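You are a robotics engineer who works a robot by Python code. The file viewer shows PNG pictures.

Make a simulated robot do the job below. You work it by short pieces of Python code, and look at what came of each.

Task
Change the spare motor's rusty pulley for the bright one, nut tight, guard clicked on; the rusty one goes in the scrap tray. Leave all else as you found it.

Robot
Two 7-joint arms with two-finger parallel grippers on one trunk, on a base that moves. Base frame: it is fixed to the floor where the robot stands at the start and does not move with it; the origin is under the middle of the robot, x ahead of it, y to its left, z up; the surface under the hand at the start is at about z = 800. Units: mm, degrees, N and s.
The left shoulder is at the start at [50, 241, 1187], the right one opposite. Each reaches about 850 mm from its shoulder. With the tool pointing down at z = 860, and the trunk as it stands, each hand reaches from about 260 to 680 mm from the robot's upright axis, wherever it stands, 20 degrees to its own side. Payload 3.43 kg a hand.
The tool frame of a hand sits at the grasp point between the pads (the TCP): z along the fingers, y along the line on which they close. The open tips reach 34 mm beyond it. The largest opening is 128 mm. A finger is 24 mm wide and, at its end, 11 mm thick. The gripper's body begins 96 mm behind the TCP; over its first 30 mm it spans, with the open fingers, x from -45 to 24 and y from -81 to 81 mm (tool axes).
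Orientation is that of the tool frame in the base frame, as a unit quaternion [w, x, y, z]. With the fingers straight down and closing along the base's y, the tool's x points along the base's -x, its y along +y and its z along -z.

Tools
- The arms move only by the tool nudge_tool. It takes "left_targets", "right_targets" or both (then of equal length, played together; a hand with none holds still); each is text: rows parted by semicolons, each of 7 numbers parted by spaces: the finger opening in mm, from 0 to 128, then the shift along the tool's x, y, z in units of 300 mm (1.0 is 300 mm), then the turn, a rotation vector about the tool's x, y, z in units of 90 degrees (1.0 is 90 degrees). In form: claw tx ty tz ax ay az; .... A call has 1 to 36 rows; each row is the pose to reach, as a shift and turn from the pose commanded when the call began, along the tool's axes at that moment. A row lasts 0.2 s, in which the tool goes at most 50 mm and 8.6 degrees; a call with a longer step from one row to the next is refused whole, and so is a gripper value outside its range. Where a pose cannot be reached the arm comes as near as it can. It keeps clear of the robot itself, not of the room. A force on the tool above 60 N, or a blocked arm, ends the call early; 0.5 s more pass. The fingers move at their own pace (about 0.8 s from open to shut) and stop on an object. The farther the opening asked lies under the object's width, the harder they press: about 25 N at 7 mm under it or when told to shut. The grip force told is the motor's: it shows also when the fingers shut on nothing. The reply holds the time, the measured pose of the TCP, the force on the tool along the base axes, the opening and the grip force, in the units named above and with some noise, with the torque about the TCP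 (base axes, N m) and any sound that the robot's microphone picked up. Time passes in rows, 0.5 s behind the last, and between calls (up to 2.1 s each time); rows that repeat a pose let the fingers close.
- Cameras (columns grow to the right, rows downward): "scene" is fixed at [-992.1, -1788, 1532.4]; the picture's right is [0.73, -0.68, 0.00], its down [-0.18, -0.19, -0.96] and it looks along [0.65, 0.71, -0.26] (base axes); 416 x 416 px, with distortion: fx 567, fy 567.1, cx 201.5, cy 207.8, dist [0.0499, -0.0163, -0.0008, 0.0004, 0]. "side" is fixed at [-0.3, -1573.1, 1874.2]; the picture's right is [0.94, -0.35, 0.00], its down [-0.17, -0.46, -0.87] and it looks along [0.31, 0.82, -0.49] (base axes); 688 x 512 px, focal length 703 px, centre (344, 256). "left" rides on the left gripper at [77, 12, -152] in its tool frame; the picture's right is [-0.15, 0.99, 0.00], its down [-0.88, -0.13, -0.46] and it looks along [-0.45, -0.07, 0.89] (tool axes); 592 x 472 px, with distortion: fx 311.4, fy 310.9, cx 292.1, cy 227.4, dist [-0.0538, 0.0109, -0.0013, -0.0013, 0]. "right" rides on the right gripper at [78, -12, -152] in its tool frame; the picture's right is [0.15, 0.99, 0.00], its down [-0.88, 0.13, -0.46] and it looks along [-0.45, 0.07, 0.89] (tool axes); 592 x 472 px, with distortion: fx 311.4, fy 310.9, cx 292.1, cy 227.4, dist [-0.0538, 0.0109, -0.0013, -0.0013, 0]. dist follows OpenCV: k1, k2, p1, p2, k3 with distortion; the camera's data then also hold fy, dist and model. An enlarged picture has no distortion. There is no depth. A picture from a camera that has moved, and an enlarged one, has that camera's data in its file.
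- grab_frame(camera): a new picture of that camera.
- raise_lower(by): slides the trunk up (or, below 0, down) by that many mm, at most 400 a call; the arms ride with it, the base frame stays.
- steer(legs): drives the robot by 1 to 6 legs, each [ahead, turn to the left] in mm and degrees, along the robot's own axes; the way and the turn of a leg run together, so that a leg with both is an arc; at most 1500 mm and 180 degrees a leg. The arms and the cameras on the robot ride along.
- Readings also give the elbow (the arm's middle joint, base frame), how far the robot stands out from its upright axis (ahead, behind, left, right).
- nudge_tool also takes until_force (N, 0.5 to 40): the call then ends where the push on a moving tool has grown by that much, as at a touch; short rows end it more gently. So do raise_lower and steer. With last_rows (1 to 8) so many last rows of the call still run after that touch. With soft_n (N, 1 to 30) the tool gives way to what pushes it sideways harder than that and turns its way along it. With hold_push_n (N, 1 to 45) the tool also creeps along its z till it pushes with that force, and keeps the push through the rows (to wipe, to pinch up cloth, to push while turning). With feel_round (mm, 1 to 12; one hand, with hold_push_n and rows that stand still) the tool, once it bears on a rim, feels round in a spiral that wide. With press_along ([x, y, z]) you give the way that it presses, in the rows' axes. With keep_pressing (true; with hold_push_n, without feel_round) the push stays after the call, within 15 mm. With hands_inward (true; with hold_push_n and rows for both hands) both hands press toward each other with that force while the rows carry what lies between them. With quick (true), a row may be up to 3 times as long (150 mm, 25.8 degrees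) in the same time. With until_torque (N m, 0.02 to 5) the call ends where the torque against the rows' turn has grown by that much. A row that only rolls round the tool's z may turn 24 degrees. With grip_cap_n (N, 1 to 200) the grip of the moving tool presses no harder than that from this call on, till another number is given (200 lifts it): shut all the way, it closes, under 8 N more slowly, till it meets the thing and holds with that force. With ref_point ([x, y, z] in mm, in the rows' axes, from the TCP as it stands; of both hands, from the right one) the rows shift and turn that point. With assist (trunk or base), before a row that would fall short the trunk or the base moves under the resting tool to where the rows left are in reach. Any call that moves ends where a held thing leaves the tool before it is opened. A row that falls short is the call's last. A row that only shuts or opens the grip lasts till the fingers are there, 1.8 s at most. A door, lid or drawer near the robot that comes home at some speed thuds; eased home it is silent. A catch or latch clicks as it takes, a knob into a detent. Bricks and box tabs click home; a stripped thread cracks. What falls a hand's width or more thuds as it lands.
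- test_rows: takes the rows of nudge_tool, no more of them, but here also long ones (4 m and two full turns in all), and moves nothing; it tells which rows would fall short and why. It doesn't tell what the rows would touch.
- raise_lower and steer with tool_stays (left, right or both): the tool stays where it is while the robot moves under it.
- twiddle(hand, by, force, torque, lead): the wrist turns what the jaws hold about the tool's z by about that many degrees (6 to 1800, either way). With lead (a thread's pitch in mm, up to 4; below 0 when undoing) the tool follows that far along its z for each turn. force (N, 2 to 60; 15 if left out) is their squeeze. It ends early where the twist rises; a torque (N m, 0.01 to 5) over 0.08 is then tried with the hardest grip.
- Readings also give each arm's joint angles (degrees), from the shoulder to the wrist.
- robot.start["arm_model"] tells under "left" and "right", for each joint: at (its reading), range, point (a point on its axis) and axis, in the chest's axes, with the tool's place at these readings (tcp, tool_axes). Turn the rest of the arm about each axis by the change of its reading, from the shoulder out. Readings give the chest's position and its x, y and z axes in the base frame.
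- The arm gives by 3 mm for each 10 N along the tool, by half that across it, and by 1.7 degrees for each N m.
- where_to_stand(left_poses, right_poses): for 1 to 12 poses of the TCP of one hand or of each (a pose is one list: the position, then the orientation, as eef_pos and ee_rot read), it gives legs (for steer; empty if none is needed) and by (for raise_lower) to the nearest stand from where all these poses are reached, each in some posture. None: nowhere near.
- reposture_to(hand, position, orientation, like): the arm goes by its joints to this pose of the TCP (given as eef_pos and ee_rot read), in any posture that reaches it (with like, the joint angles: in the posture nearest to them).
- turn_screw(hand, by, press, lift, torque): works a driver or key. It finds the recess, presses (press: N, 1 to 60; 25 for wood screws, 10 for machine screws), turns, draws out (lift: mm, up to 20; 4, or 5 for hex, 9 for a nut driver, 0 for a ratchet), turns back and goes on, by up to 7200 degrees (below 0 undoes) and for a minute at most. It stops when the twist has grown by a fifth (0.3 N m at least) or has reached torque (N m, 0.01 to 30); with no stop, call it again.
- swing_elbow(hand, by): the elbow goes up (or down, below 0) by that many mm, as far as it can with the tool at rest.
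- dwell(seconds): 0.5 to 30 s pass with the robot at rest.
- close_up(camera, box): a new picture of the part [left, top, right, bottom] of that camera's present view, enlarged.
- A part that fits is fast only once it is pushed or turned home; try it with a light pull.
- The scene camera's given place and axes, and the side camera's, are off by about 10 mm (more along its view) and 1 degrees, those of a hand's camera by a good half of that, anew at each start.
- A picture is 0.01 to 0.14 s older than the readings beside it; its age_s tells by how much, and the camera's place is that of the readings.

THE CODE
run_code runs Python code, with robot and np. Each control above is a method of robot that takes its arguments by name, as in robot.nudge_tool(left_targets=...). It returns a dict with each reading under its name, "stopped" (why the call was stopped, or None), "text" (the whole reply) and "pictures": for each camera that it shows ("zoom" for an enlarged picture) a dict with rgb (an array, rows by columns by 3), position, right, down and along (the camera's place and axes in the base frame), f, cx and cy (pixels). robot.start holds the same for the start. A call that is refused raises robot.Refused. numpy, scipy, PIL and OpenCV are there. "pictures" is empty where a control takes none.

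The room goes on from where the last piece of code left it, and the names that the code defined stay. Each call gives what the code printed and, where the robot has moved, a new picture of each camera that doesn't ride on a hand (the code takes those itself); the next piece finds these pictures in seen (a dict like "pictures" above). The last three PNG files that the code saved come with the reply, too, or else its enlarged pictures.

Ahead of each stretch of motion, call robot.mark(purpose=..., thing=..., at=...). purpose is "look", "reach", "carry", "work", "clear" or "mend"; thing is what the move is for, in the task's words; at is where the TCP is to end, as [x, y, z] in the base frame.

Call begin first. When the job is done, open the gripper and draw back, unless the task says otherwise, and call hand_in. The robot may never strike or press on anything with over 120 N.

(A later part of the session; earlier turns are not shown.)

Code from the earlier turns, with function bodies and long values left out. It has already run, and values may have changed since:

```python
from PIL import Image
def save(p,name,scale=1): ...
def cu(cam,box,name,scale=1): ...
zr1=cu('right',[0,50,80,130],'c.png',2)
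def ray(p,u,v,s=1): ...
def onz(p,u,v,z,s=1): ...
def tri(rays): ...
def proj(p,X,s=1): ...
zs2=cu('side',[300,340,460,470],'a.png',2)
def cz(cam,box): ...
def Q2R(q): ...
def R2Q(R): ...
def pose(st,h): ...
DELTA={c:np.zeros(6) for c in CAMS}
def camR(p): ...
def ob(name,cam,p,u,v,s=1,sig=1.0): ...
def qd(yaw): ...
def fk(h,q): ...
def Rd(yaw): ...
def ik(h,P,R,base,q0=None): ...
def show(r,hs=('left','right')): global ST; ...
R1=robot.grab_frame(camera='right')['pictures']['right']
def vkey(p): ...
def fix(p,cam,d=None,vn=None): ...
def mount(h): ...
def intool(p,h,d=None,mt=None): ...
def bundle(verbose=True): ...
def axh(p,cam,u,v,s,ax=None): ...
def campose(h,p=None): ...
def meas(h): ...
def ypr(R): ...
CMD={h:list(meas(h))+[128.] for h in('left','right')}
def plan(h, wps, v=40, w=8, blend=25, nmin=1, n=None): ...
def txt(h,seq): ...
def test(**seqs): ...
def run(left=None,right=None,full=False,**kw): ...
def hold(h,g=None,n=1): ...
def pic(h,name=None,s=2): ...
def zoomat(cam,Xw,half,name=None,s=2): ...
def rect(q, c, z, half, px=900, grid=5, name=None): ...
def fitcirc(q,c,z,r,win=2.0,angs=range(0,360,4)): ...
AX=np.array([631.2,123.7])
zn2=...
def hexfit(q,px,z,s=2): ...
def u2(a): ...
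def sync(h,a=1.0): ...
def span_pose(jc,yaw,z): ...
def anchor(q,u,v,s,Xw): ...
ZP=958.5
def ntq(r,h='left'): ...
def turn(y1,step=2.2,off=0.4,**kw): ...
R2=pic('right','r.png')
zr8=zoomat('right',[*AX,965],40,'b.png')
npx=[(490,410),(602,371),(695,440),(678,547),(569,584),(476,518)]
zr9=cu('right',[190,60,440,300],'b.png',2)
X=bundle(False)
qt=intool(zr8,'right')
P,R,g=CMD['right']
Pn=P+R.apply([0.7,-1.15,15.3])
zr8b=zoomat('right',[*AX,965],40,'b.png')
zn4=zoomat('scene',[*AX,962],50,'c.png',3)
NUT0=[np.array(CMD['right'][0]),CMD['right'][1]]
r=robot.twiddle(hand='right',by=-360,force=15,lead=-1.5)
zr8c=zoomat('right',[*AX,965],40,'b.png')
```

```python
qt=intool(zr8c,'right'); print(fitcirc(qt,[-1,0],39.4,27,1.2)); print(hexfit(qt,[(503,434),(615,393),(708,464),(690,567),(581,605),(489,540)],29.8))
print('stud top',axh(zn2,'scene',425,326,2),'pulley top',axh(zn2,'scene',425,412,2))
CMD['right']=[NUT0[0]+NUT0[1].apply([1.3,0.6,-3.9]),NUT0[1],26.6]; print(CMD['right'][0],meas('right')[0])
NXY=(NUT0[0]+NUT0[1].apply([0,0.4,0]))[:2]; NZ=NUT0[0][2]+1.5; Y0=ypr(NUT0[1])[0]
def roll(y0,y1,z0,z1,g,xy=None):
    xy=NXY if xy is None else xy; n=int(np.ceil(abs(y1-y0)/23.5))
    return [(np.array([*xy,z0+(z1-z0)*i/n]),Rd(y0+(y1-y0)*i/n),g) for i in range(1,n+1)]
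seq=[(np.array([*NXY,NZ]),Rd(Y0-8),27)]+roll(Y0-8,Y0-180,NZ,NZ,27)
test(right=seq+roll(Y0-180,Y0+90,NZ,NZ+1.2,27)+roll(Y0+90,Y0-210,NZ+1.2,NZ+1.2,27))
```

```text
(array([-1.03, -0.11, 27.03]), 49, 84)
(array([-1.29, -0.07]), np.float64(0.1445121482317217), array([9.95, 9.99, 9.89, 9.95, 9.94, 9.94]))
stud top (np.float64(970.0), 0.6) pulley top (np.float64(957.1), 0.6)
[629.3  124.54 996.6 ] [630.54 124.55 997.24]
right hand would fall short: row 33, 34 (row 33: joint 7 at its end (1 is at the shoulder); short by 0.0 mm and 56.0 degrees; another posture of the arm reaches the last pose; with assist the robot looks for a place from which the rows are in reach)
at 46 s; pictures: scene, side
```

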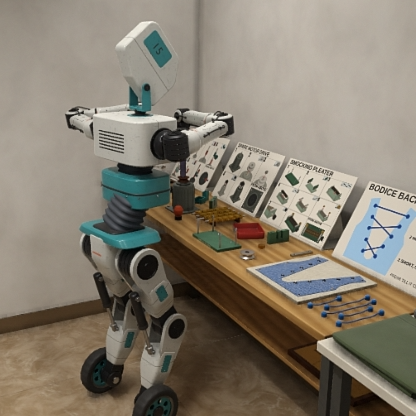

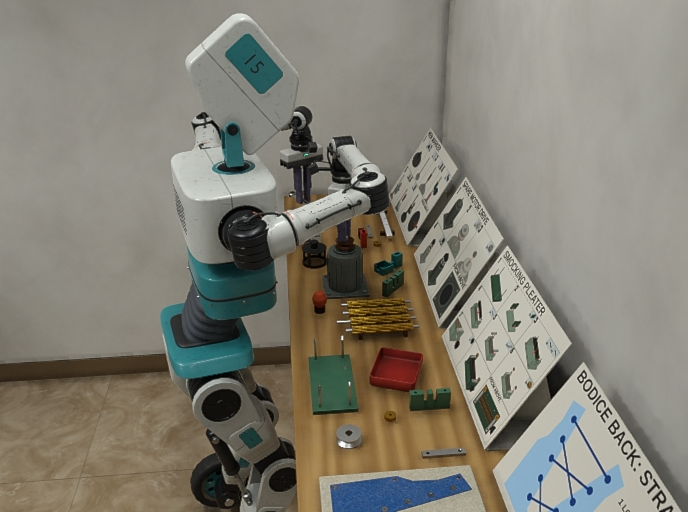

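```python
X=bundle(False); MT={h:mount(h) for h in('left','right')}
def intool2(p,h): return intool(p,h,None,MT[h])
qt=intool2(zr8c,'right'); print('fingers',onz(qt,451,315,33.7,2),onz(qt,788,365,33.7,2),fitcirc(qt,[-1,0],39.4,27,1.2))
def txt(h,seq):
    P0,R0_,_=CMD[h]; rows=[]; prev=np.zeros(3)
    for P,R,g in seq:
        t=R0_.inv().apply(P-P0)/300; a=np.degrees((R0_.inv()*R).as_rotvec()); n=np.linalg.norm(a)
        if n>1e-6: a=min([a*(n+k*360)/n for k in(-1,0,1)],key=lambda b:np.linalg.norm(b-prev))
        prev=a; rows.append(' '.join(['%.2f'%g]+['%.6f'%x for x in np.r_[t,a/90]]))
    return '; '.join(rows)
CMD['right'][0]=np.array([*NXY,NUT0[0][2]])+NUT0[1].apply([1.25,0.05,-3.9])
test(right=seq+roll(Y0-180,Y0+90,NZ,NZ+1.2,27)+roll(Y0+90,Y0-210,NZ+1.2,NZ+1.2,27))
r=run(right=seq)
zr8d=zoomat('right',[*AX,965],40,'b.png'); zn5=zoomat('scene',[*AX,962],50,'c.png',3); zsd=zoomat('side',[*AX,965],45,'a.png')
print(fitcirc(intool2(zr8d,'right'),[0,0],37,27,1.5))
```

```text
fingers [ 12.04 -14.32  33.7 ] [11.89 14.04 33.7 ] (array([-0.95, -0.15, 27.03]), 52, 83)
every row is in reach
t 48.3 stopped: None base [234.4, 2.2, -0.1] chest [236.2, 0.4, 1183.4]
  right [631.6 122.8 993.8] ypr [140.48  -0.15   0.07] F [0.0, 1.1, -0.4] T [-0.01, 0.01, 0.04] w 26.6 gf 0.1 q [105.1, -9.5, -98.2, 76.3, -73.1, 83.4, 123.2]
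   right joints allow a turn about the tool's z of : [50.0, -290.0]
   right meas-cmd [ 1.36 -0.26 -0.73] [ 0.04 -0.12 -0.2 ]
(array([-0.54, -0.28, 27.2 ]), 37, 86)
at 48 s; pictures: scene, side, b.png, c.png, a.png
```

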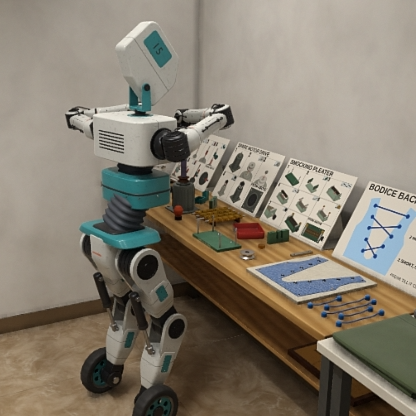

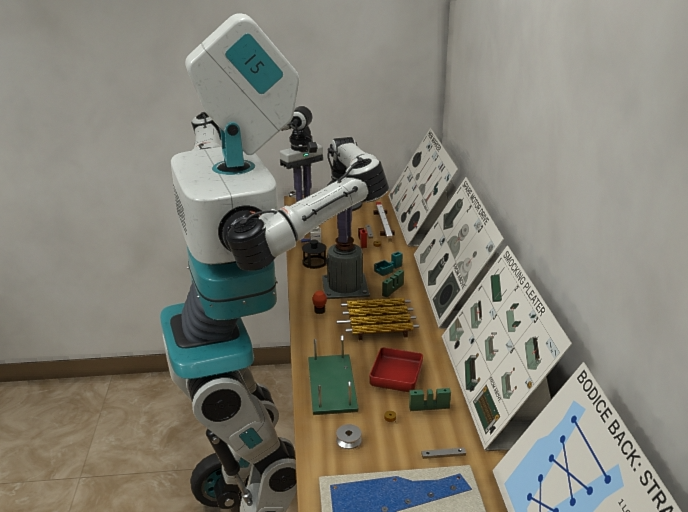

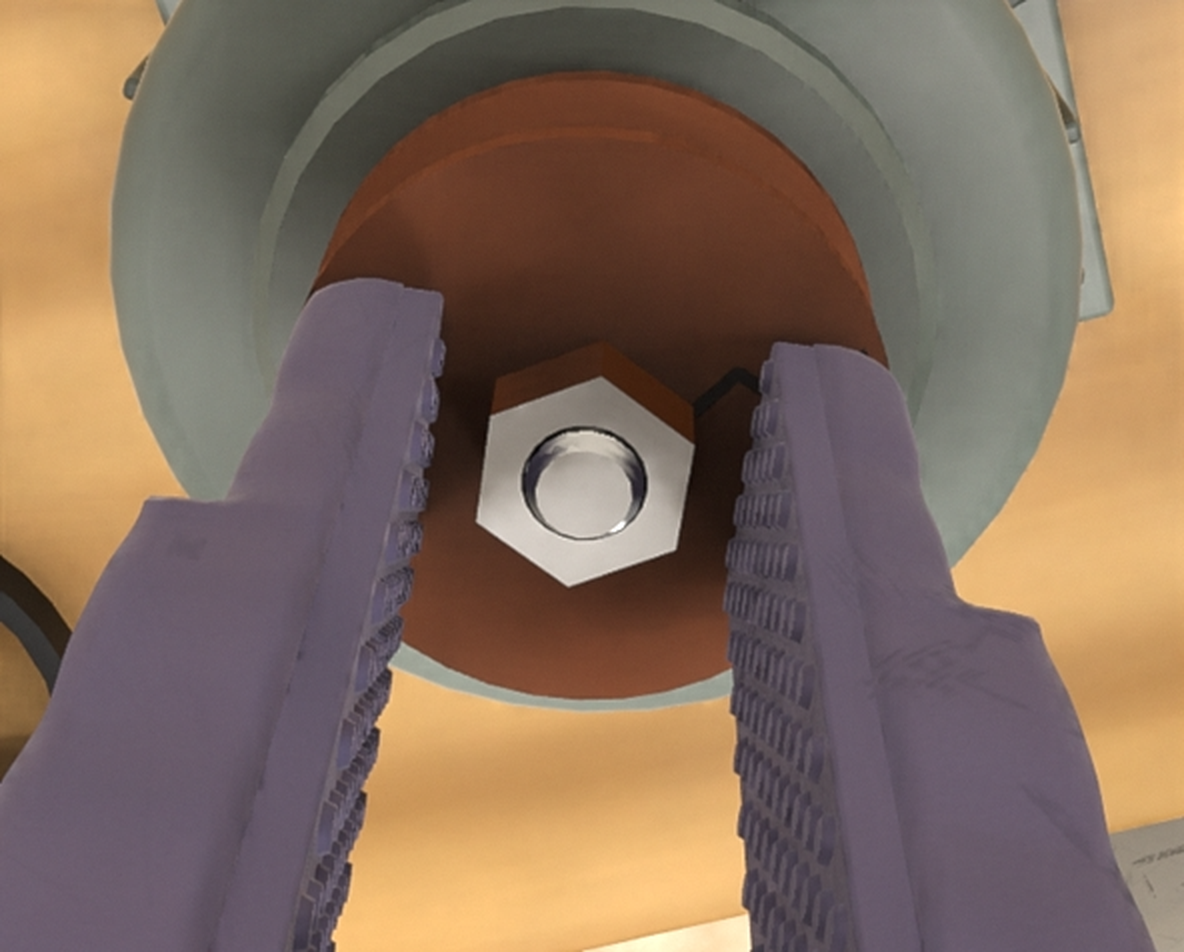

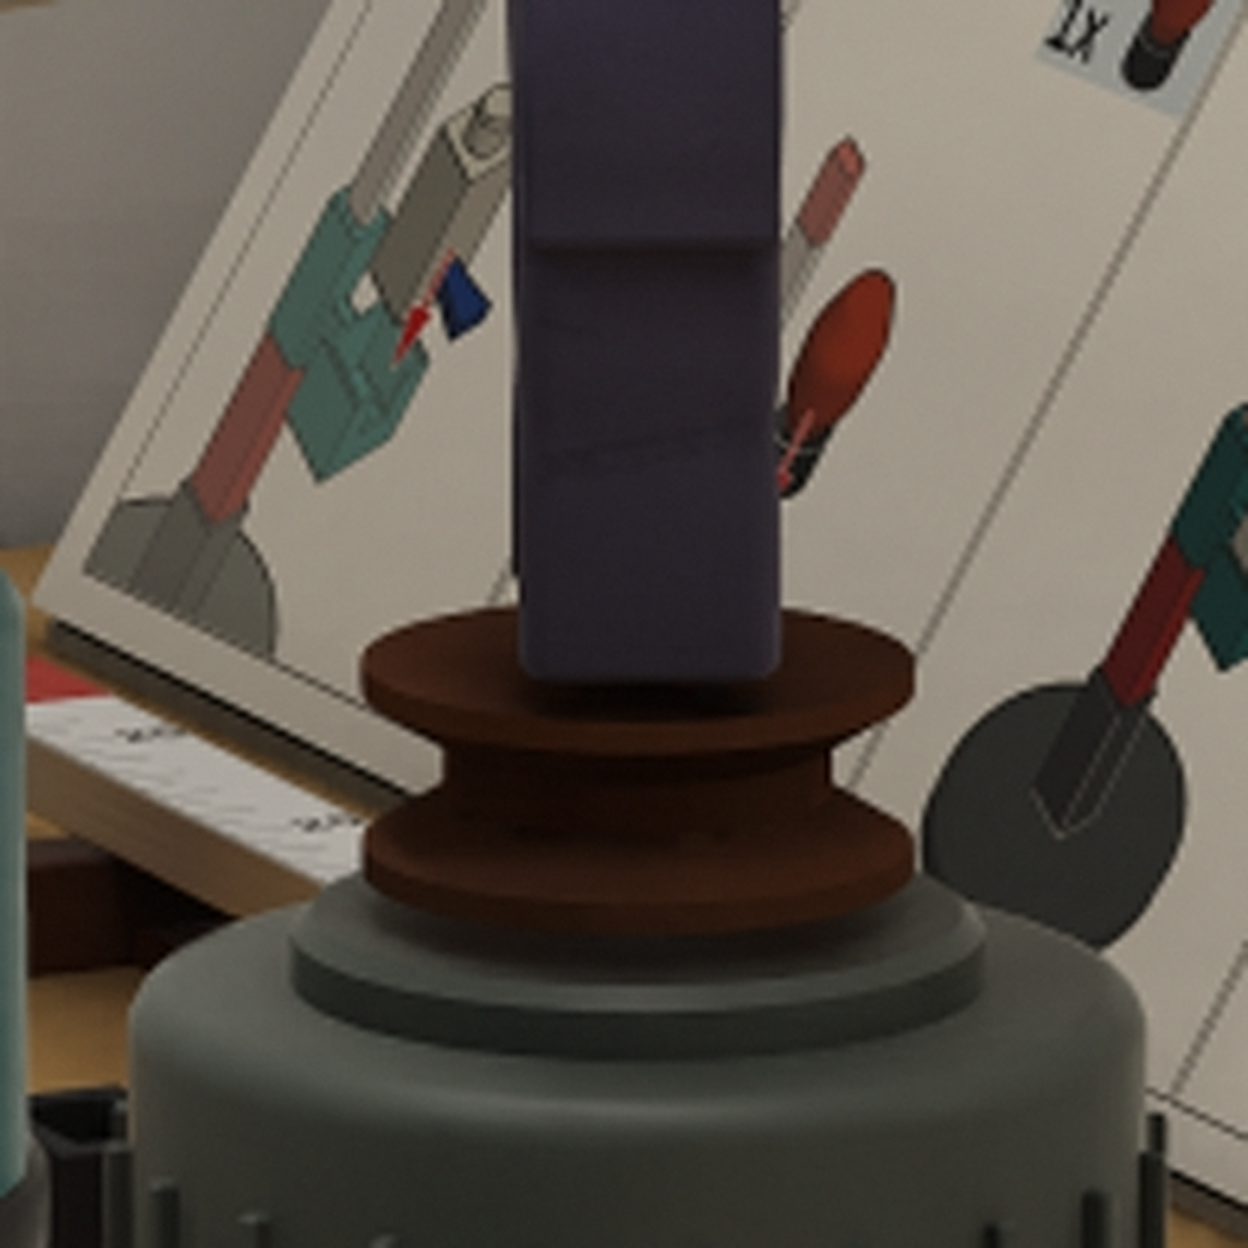

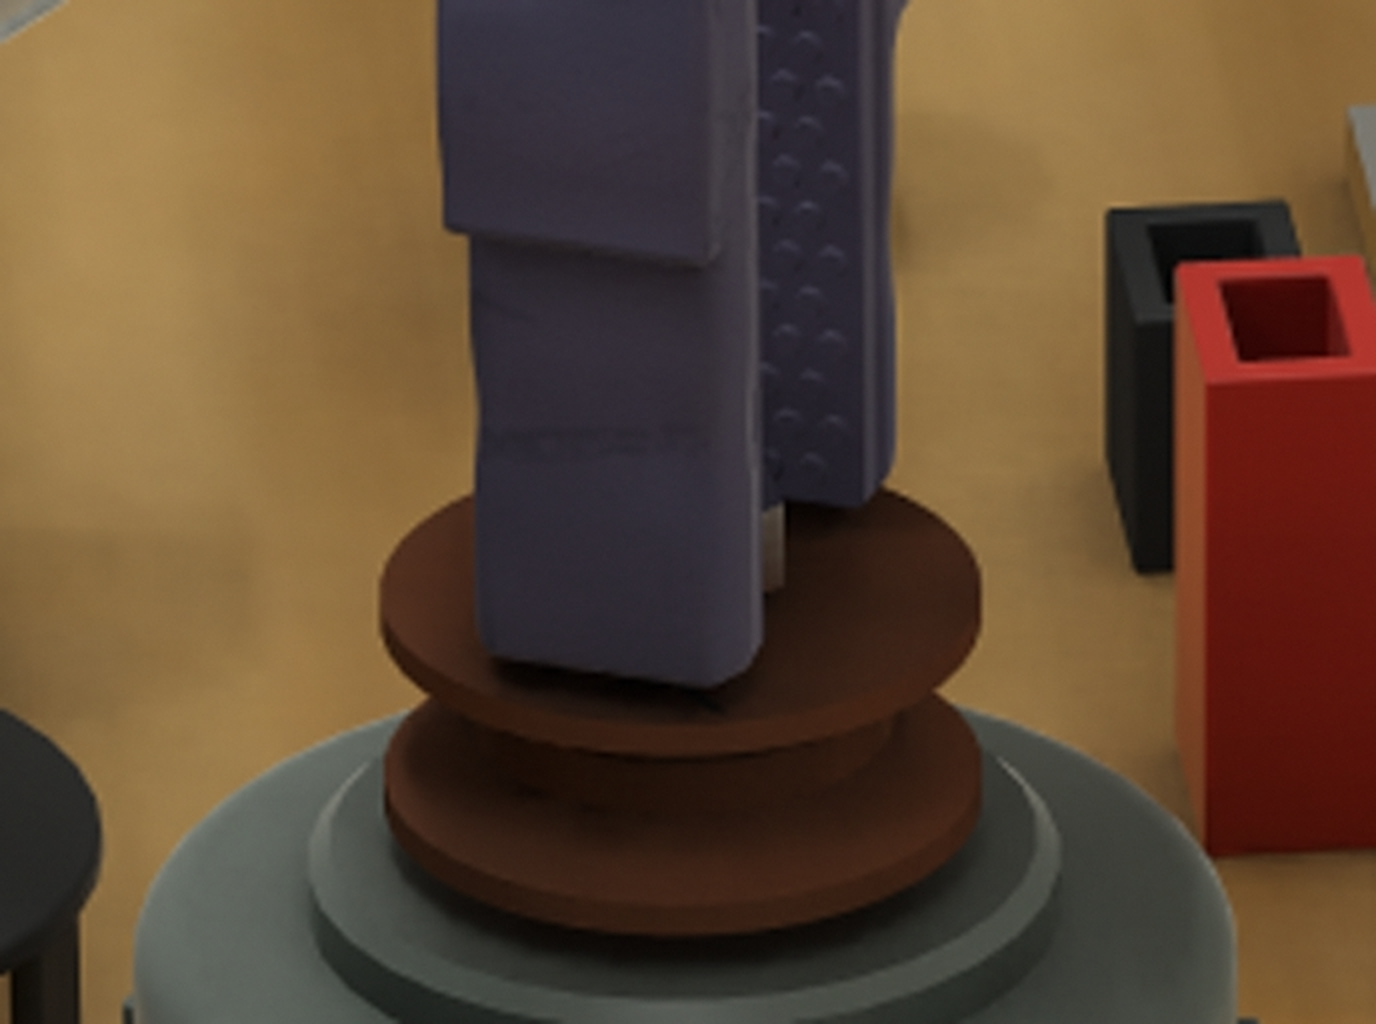

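```python
P,R,g=CMD['right']; CMD['right'][0]=P+R.apply([0.55,0.15,0.9]); NZ-=0.9; TURNED=360+36
def stroke_out(y0,y1,pull=1.0):
    global NZ,TURNED
    rise=1.5*(y1-y0)/360
    seq=[(np.array([*NXY,NZ]),Rd(y0),12.5)]+roll(y0,y1,NZ,NZ+rise+pull,12.5)
    r=run(right=seq); NZ+=rise; TURNED+=y1-y0; print('turned',TURNED,'NZ',NZ); return r
r=stroke_out(Y0-180,Y0+90)
zr8d=zoomat('right',[*AX,965],40,'b.png'); zn5=zoomat('scene',[*AX,962],50,'c.png',3); zsd=zoomat('side',[*AX,965],45,'a.png')
```

```text
t 52.2 stopped: None base [234.4, 2.2, -0.1] chest [236.4, 0.5, 1183.3]
  right [631.6 124.9 994.1] ypr [50.67  0.05 -0.15] F [-1.7, -0.3, -3.1] T [0.02, -0.04, -0.01] w 16.4 gf 12.1 q [95.5, -9.3, -87.1, 76.1, -85.2, 93.3, -145.2]
   right joints allow a turn about the tool's z of : [320.0, -20.0]
   right meas-cmd [ 1.56  1.18 -0.4 ] [-0.12 -0.02 -0.03]
turned 666.0 NZ 994.4250000000001
at 52 s; pictures: scene, side, b.png, c.png, a.png
```

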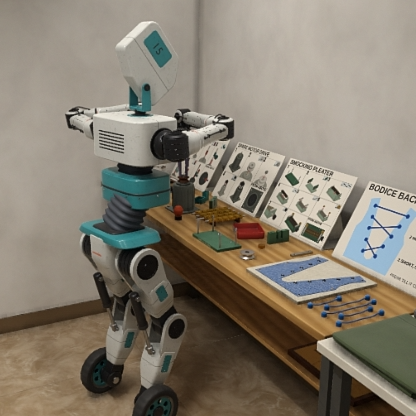

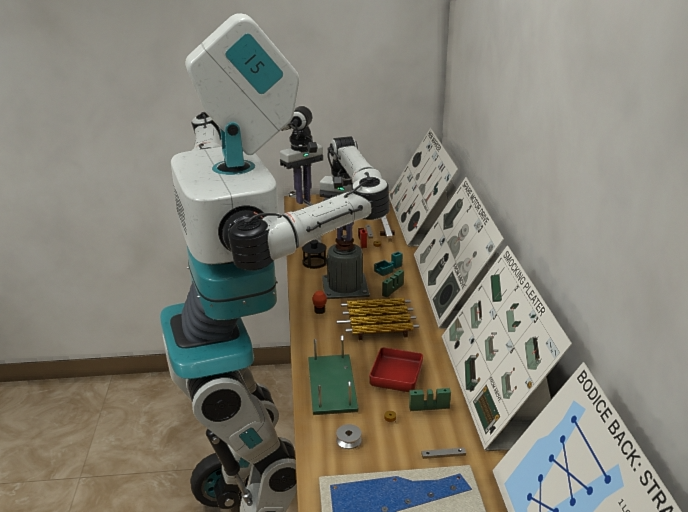

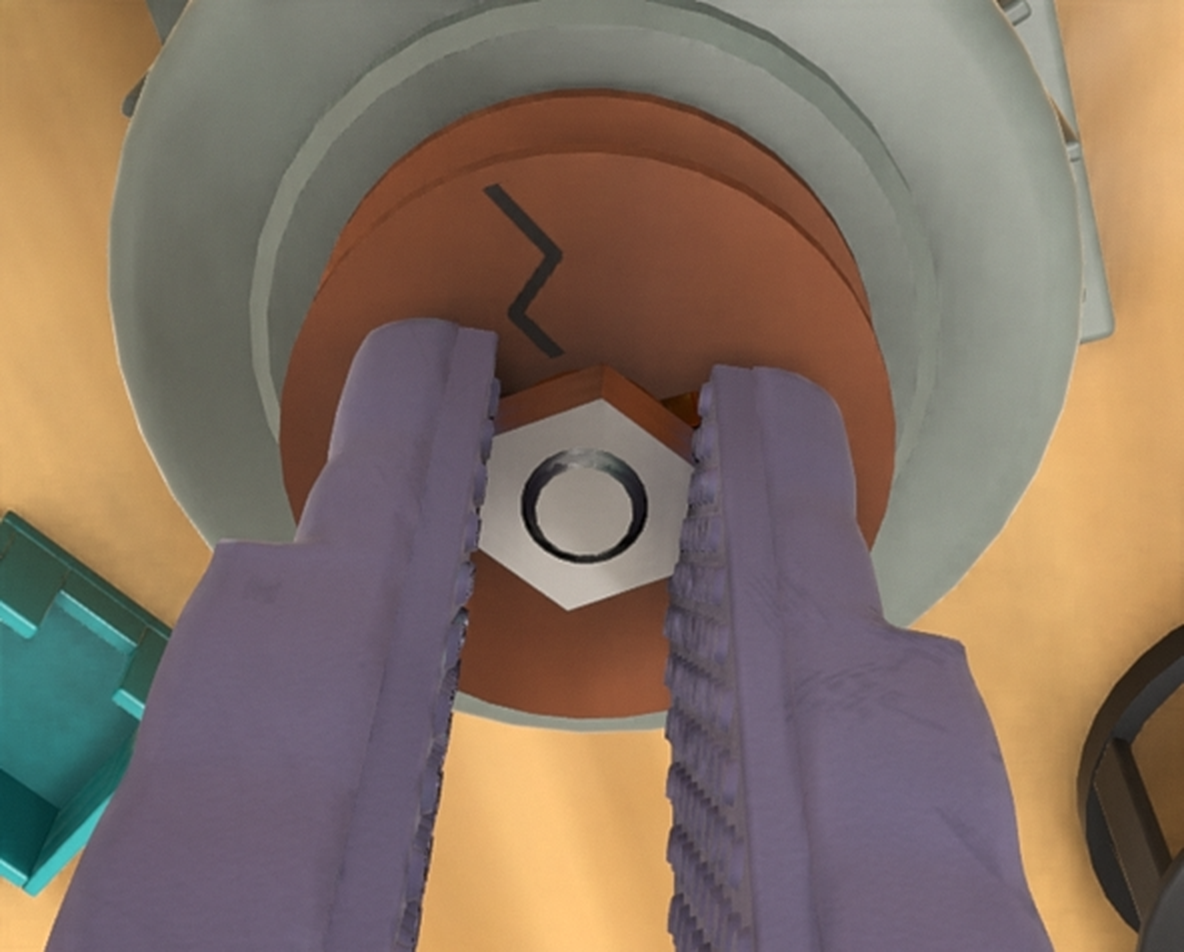

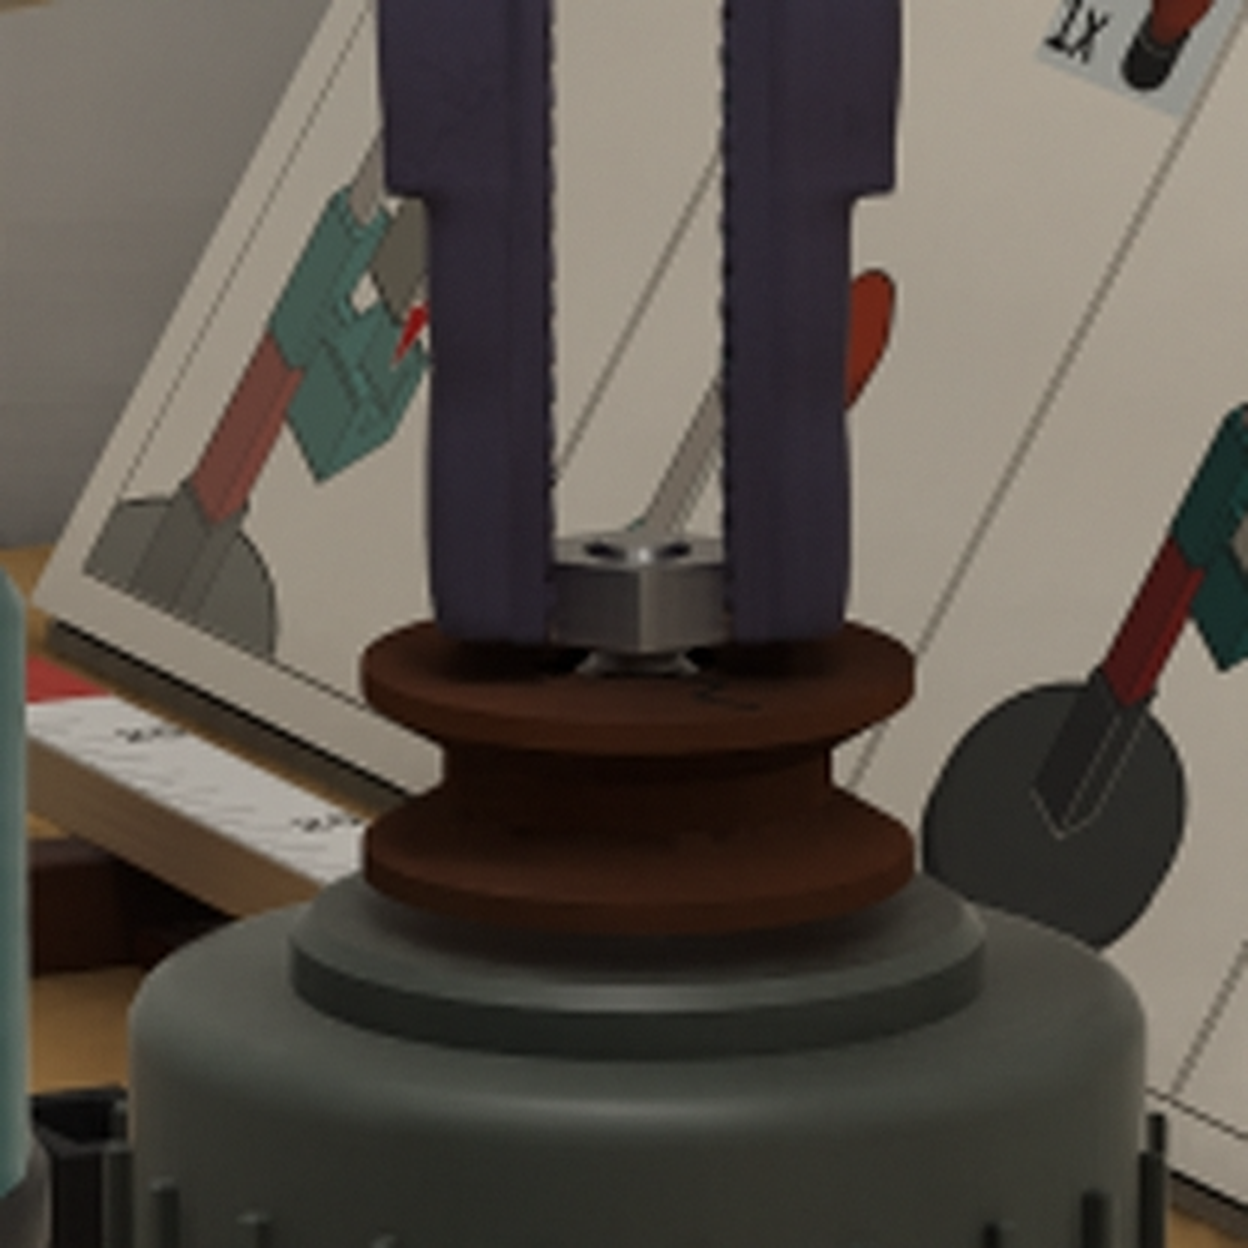

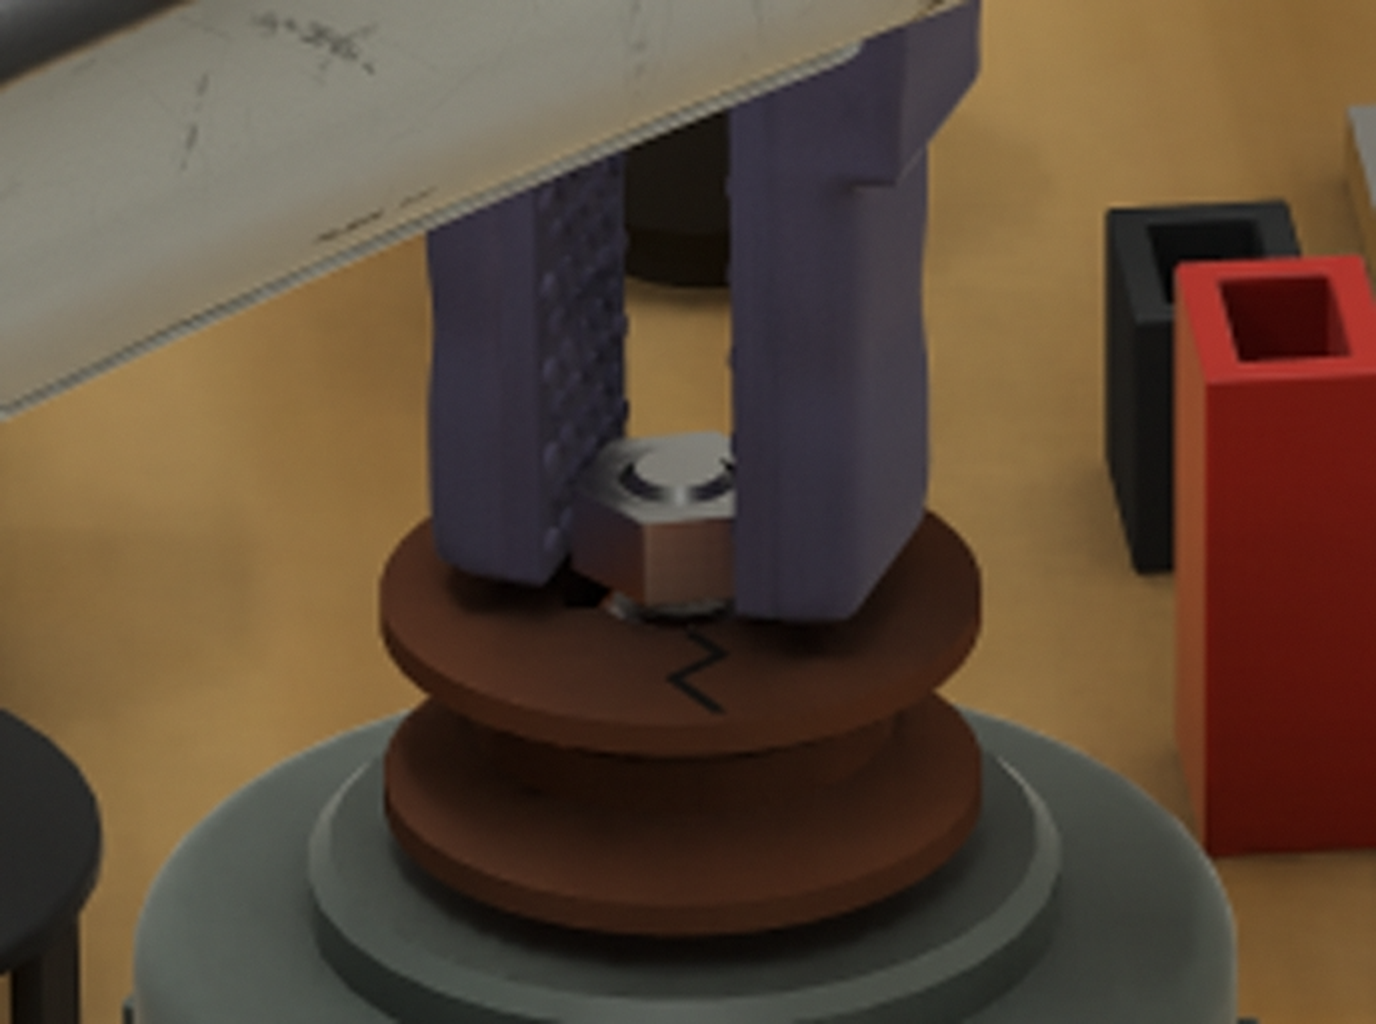

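```python
NXY=NXY+[-0.3,0]; YA,YB=Y0-210,Y0+90
def cycle_out(pull=1.0):
    global NZ,TURNED
    P,R,g=CMD['right']; rise=1.25
    seq=[(P,R,27)]+roll(YB,YA,P[2]-0.5,NZ,27)+[(np.array([*NXY,NZ]),Rd(YA),12.5)]+roll(YA,YB,NZ,NZ+rise+pull,12.5)
    r=run(right=seq); NZ+=rise; TURNED+=300; print('turned',TURNED,'NZ',NZ); return r
ims=[]
for i in range(3):
    r=cycle_out(); ims.append(zoomat('scene',[*AX,962],50)['rgb'])
    if r['stopped'] or r['right_force'][2]>-1.8 or 'heard' in r or not 15.5<r['right_gripper_width']<17.5: break
Image.fromarray(np.hstack(ims)).save('c.png'); zr8d=zoomat('right',[*AX,965],40,'b.png')
```

```text
t 59.5 stopped: None base [234.5, 2.2, -0.1] chest [236.7, 0.7, 1183.1]
  right [631.8 123.4 998.3] ypr [50.67 -0.31  0.15] F [1.3, 1.3, -2.7] T [0.02, -0.06, -0.03] w 16.6 gf 14.8 q [95.6, -8.9, -86.8, 76.7, -85.3, 93.3, -145.1]
   right joints allow a turn about the tool's z of : [320.0, -20.0]
   right meas-cmd [2.36 0.51 0.75] [ 0.19 -0.25  0.02]
turned 966.0 NZ 995.6750000000001
t 66.8 stopped: None base [234.4, 2.2, -0.1] chest [236.2, 0.4, 1183.2]
  right [ 630.   123.2 1000.2] ypr [50.67 -0.1   0.05] F [0.5, 0.7, -0.1] T [-0.02, -0.04, 0.0] w 16.6 gf 12.2 q [95.6, -9.1, -86.2, 76.4, -85.4, 94.1, -145.1]
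   right joints allow a turn about the tool's z of : [320.0, -20.0]
   right meas-cmd [0.53 0.06 2.03] [ 0.03 -0.09  0.02]
turned 1266.0 NZ 996.9250000000001
at 67 s; pictures: scene, side, c.png, b.png
```

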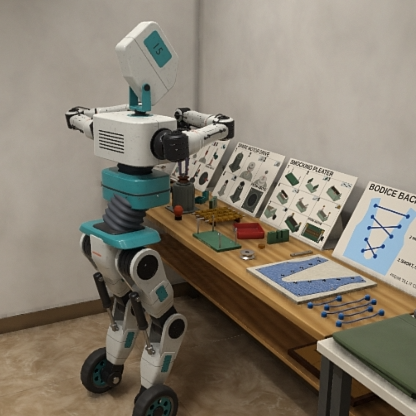

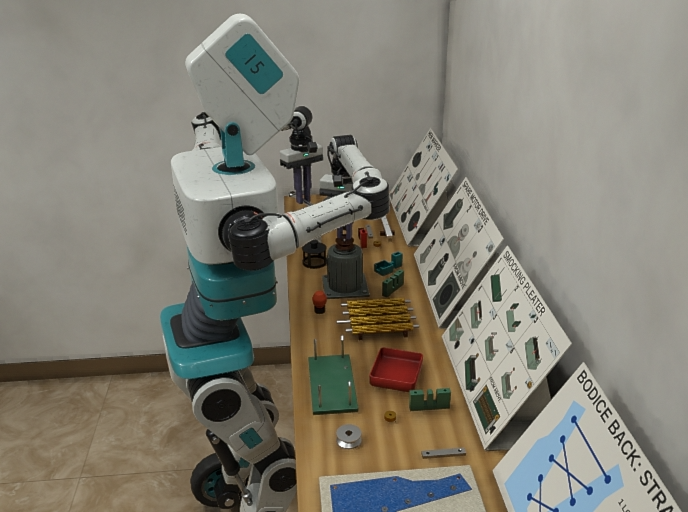

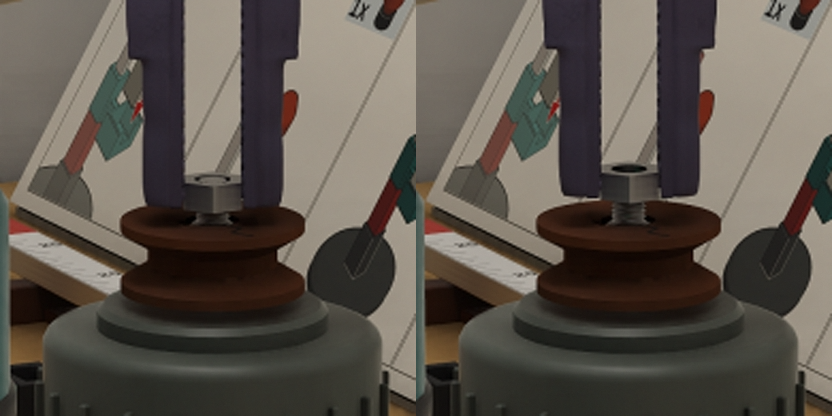

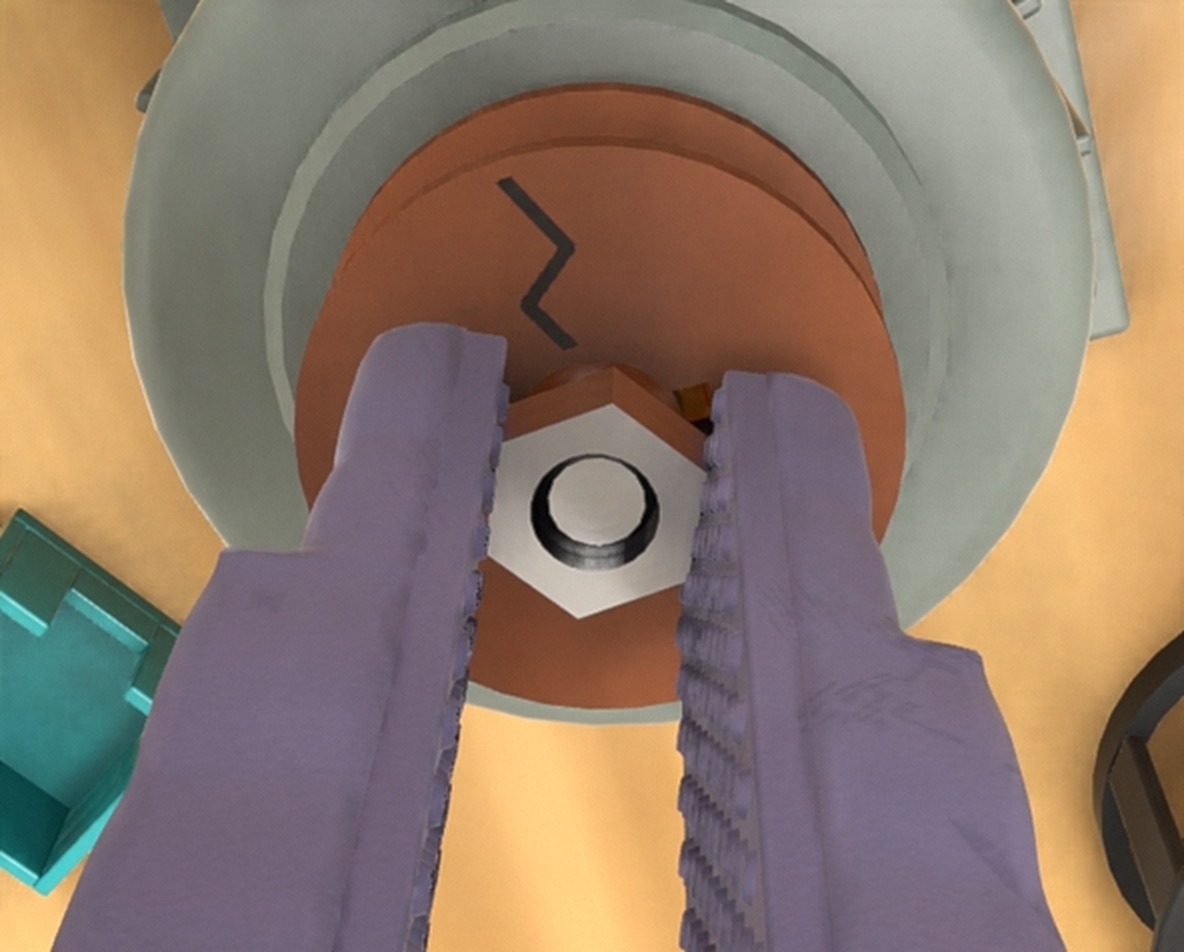

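```python
NUT_FREE=[np.array(CMD['right'][0]),CMD['right'][1]]; zfree=zr8d
qt=intool2(zr8d,'right'); print('pulley in tool',fitcirc(qt,[0,0],40.9,27,1.5),'nut hole',fitcirc(qt,[0,0],26.6,5.1,1.0))
q=fix(R1,'right'); T=np.array([onz(q,u,v,832,2)[:2] for u,v in[(170,132),(330,272),(432,146)]]); q2=fix(zs2,'side'); T2=np.array([onz(q2,u,v,832,2)[:2] for u,v in[(603,287),(695,56),(1030,103),(958,347)]]); print(T,(T[0]+T[2])/2,T2,T2.mean(0))
q=fix(zr1,'right'); cb=fitcirc(q,X['bright'][:2],X['bright'][2],27,2); k=np.array([onz(q,u,v,X['bright'][2],2)[:2] for u,v in[(275,377),(268,432)]]); print(cb,k-cb[0][:2],np.degrees(np.arctan2(*(k.mean(0)-cb[0][:2])[::-1])))
P,R,g=CMD['right']
r=run(right=[(P+[0,0,d],R,12) for d in (2,5,9)],until_force=5)
if not r['stopped'] and r['right_force'][2]>-2 and r['right_gripper_width']>15.5:
    NP=np.array([520,132.])
    robot.mark(purpose='carry',thing='nut',at=[*NP,835])
    r=run(right=plan('right',[(P+[0,0,24],48,10),([535,131,1010],20,10),([*NP,950],5,10),([*NP,843],-10,10)],v=35,blend=15))
    R3=pic('right','r.png'); zn5=zoomat('scene',[*AX,962],50,'c.png',3); zsd=zoomat('side',[*NP,815],60,'a.png')
```

```text
pulley in tool (array([ 0.63, -0.08, 26.81]), 59, 86) nut hole (array([ 0.39, -0.21,  5.14]), 63, 90)
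[[ 605.81 -392.2 ]
 [ 678.22 -294.32]
 [ 591.58 -230.44]] [ 598.7  -311.32] [[ 519.31 -334.67]
 [ 591.56 -235.47]
 [ 679.78 -297.07]
 [ 606.22 -399.07]] [ 599.22 -316.57]
(array([ 410.53, -486.33,   27.03]), 82, 90) [[ -6.76  -8.96]
 [ -0.69 -11.18]] -110.29568441244446
t 68.1 stopped: None base [234.4, 2.2, -0.1] chest [236.2, 0.4, 1183.2]
  right [ 631.4  122.4 1008.2] ypr [50.57 -0.1   0.05] F [0.3, -0.2, -0.6] T [0.0, -0.02, -0.03] w 16.6 gf 12.2 q [96.4, -9.2, -85.6, 76.1, -84.8, 94.7, -145.1]
   right joints allow a turn about the tool's z of : [320.0, -20.0]
   right meas-cmd [ 1.69 -0.31  1.47] [ 0.02 -0.16 -0.13]
t 70.6 stopped: None base [234.4, 2.2, -0.1] chest [236.2, 0.4, 1183.2]
  right [520.5 131.7 843.8] ypr [-9.98 -0.34 -0.03] F [-0.5, 0.8, -0.8] T [0.0, 0.0, -0.01] w 15.9 gf 24.6 q [83.9, -12.9, -103.9, 92.1, -96.9, 77.9, -63.8]
   right joints allow a turn about the tool's z of : [240.0, -100.0]
   right meas-cmd [1.77 0.29 1.  ] [-0.08 -0.34  0.06]
at 71 s; pictures: scene, side, r.png, c.png, a.png
```

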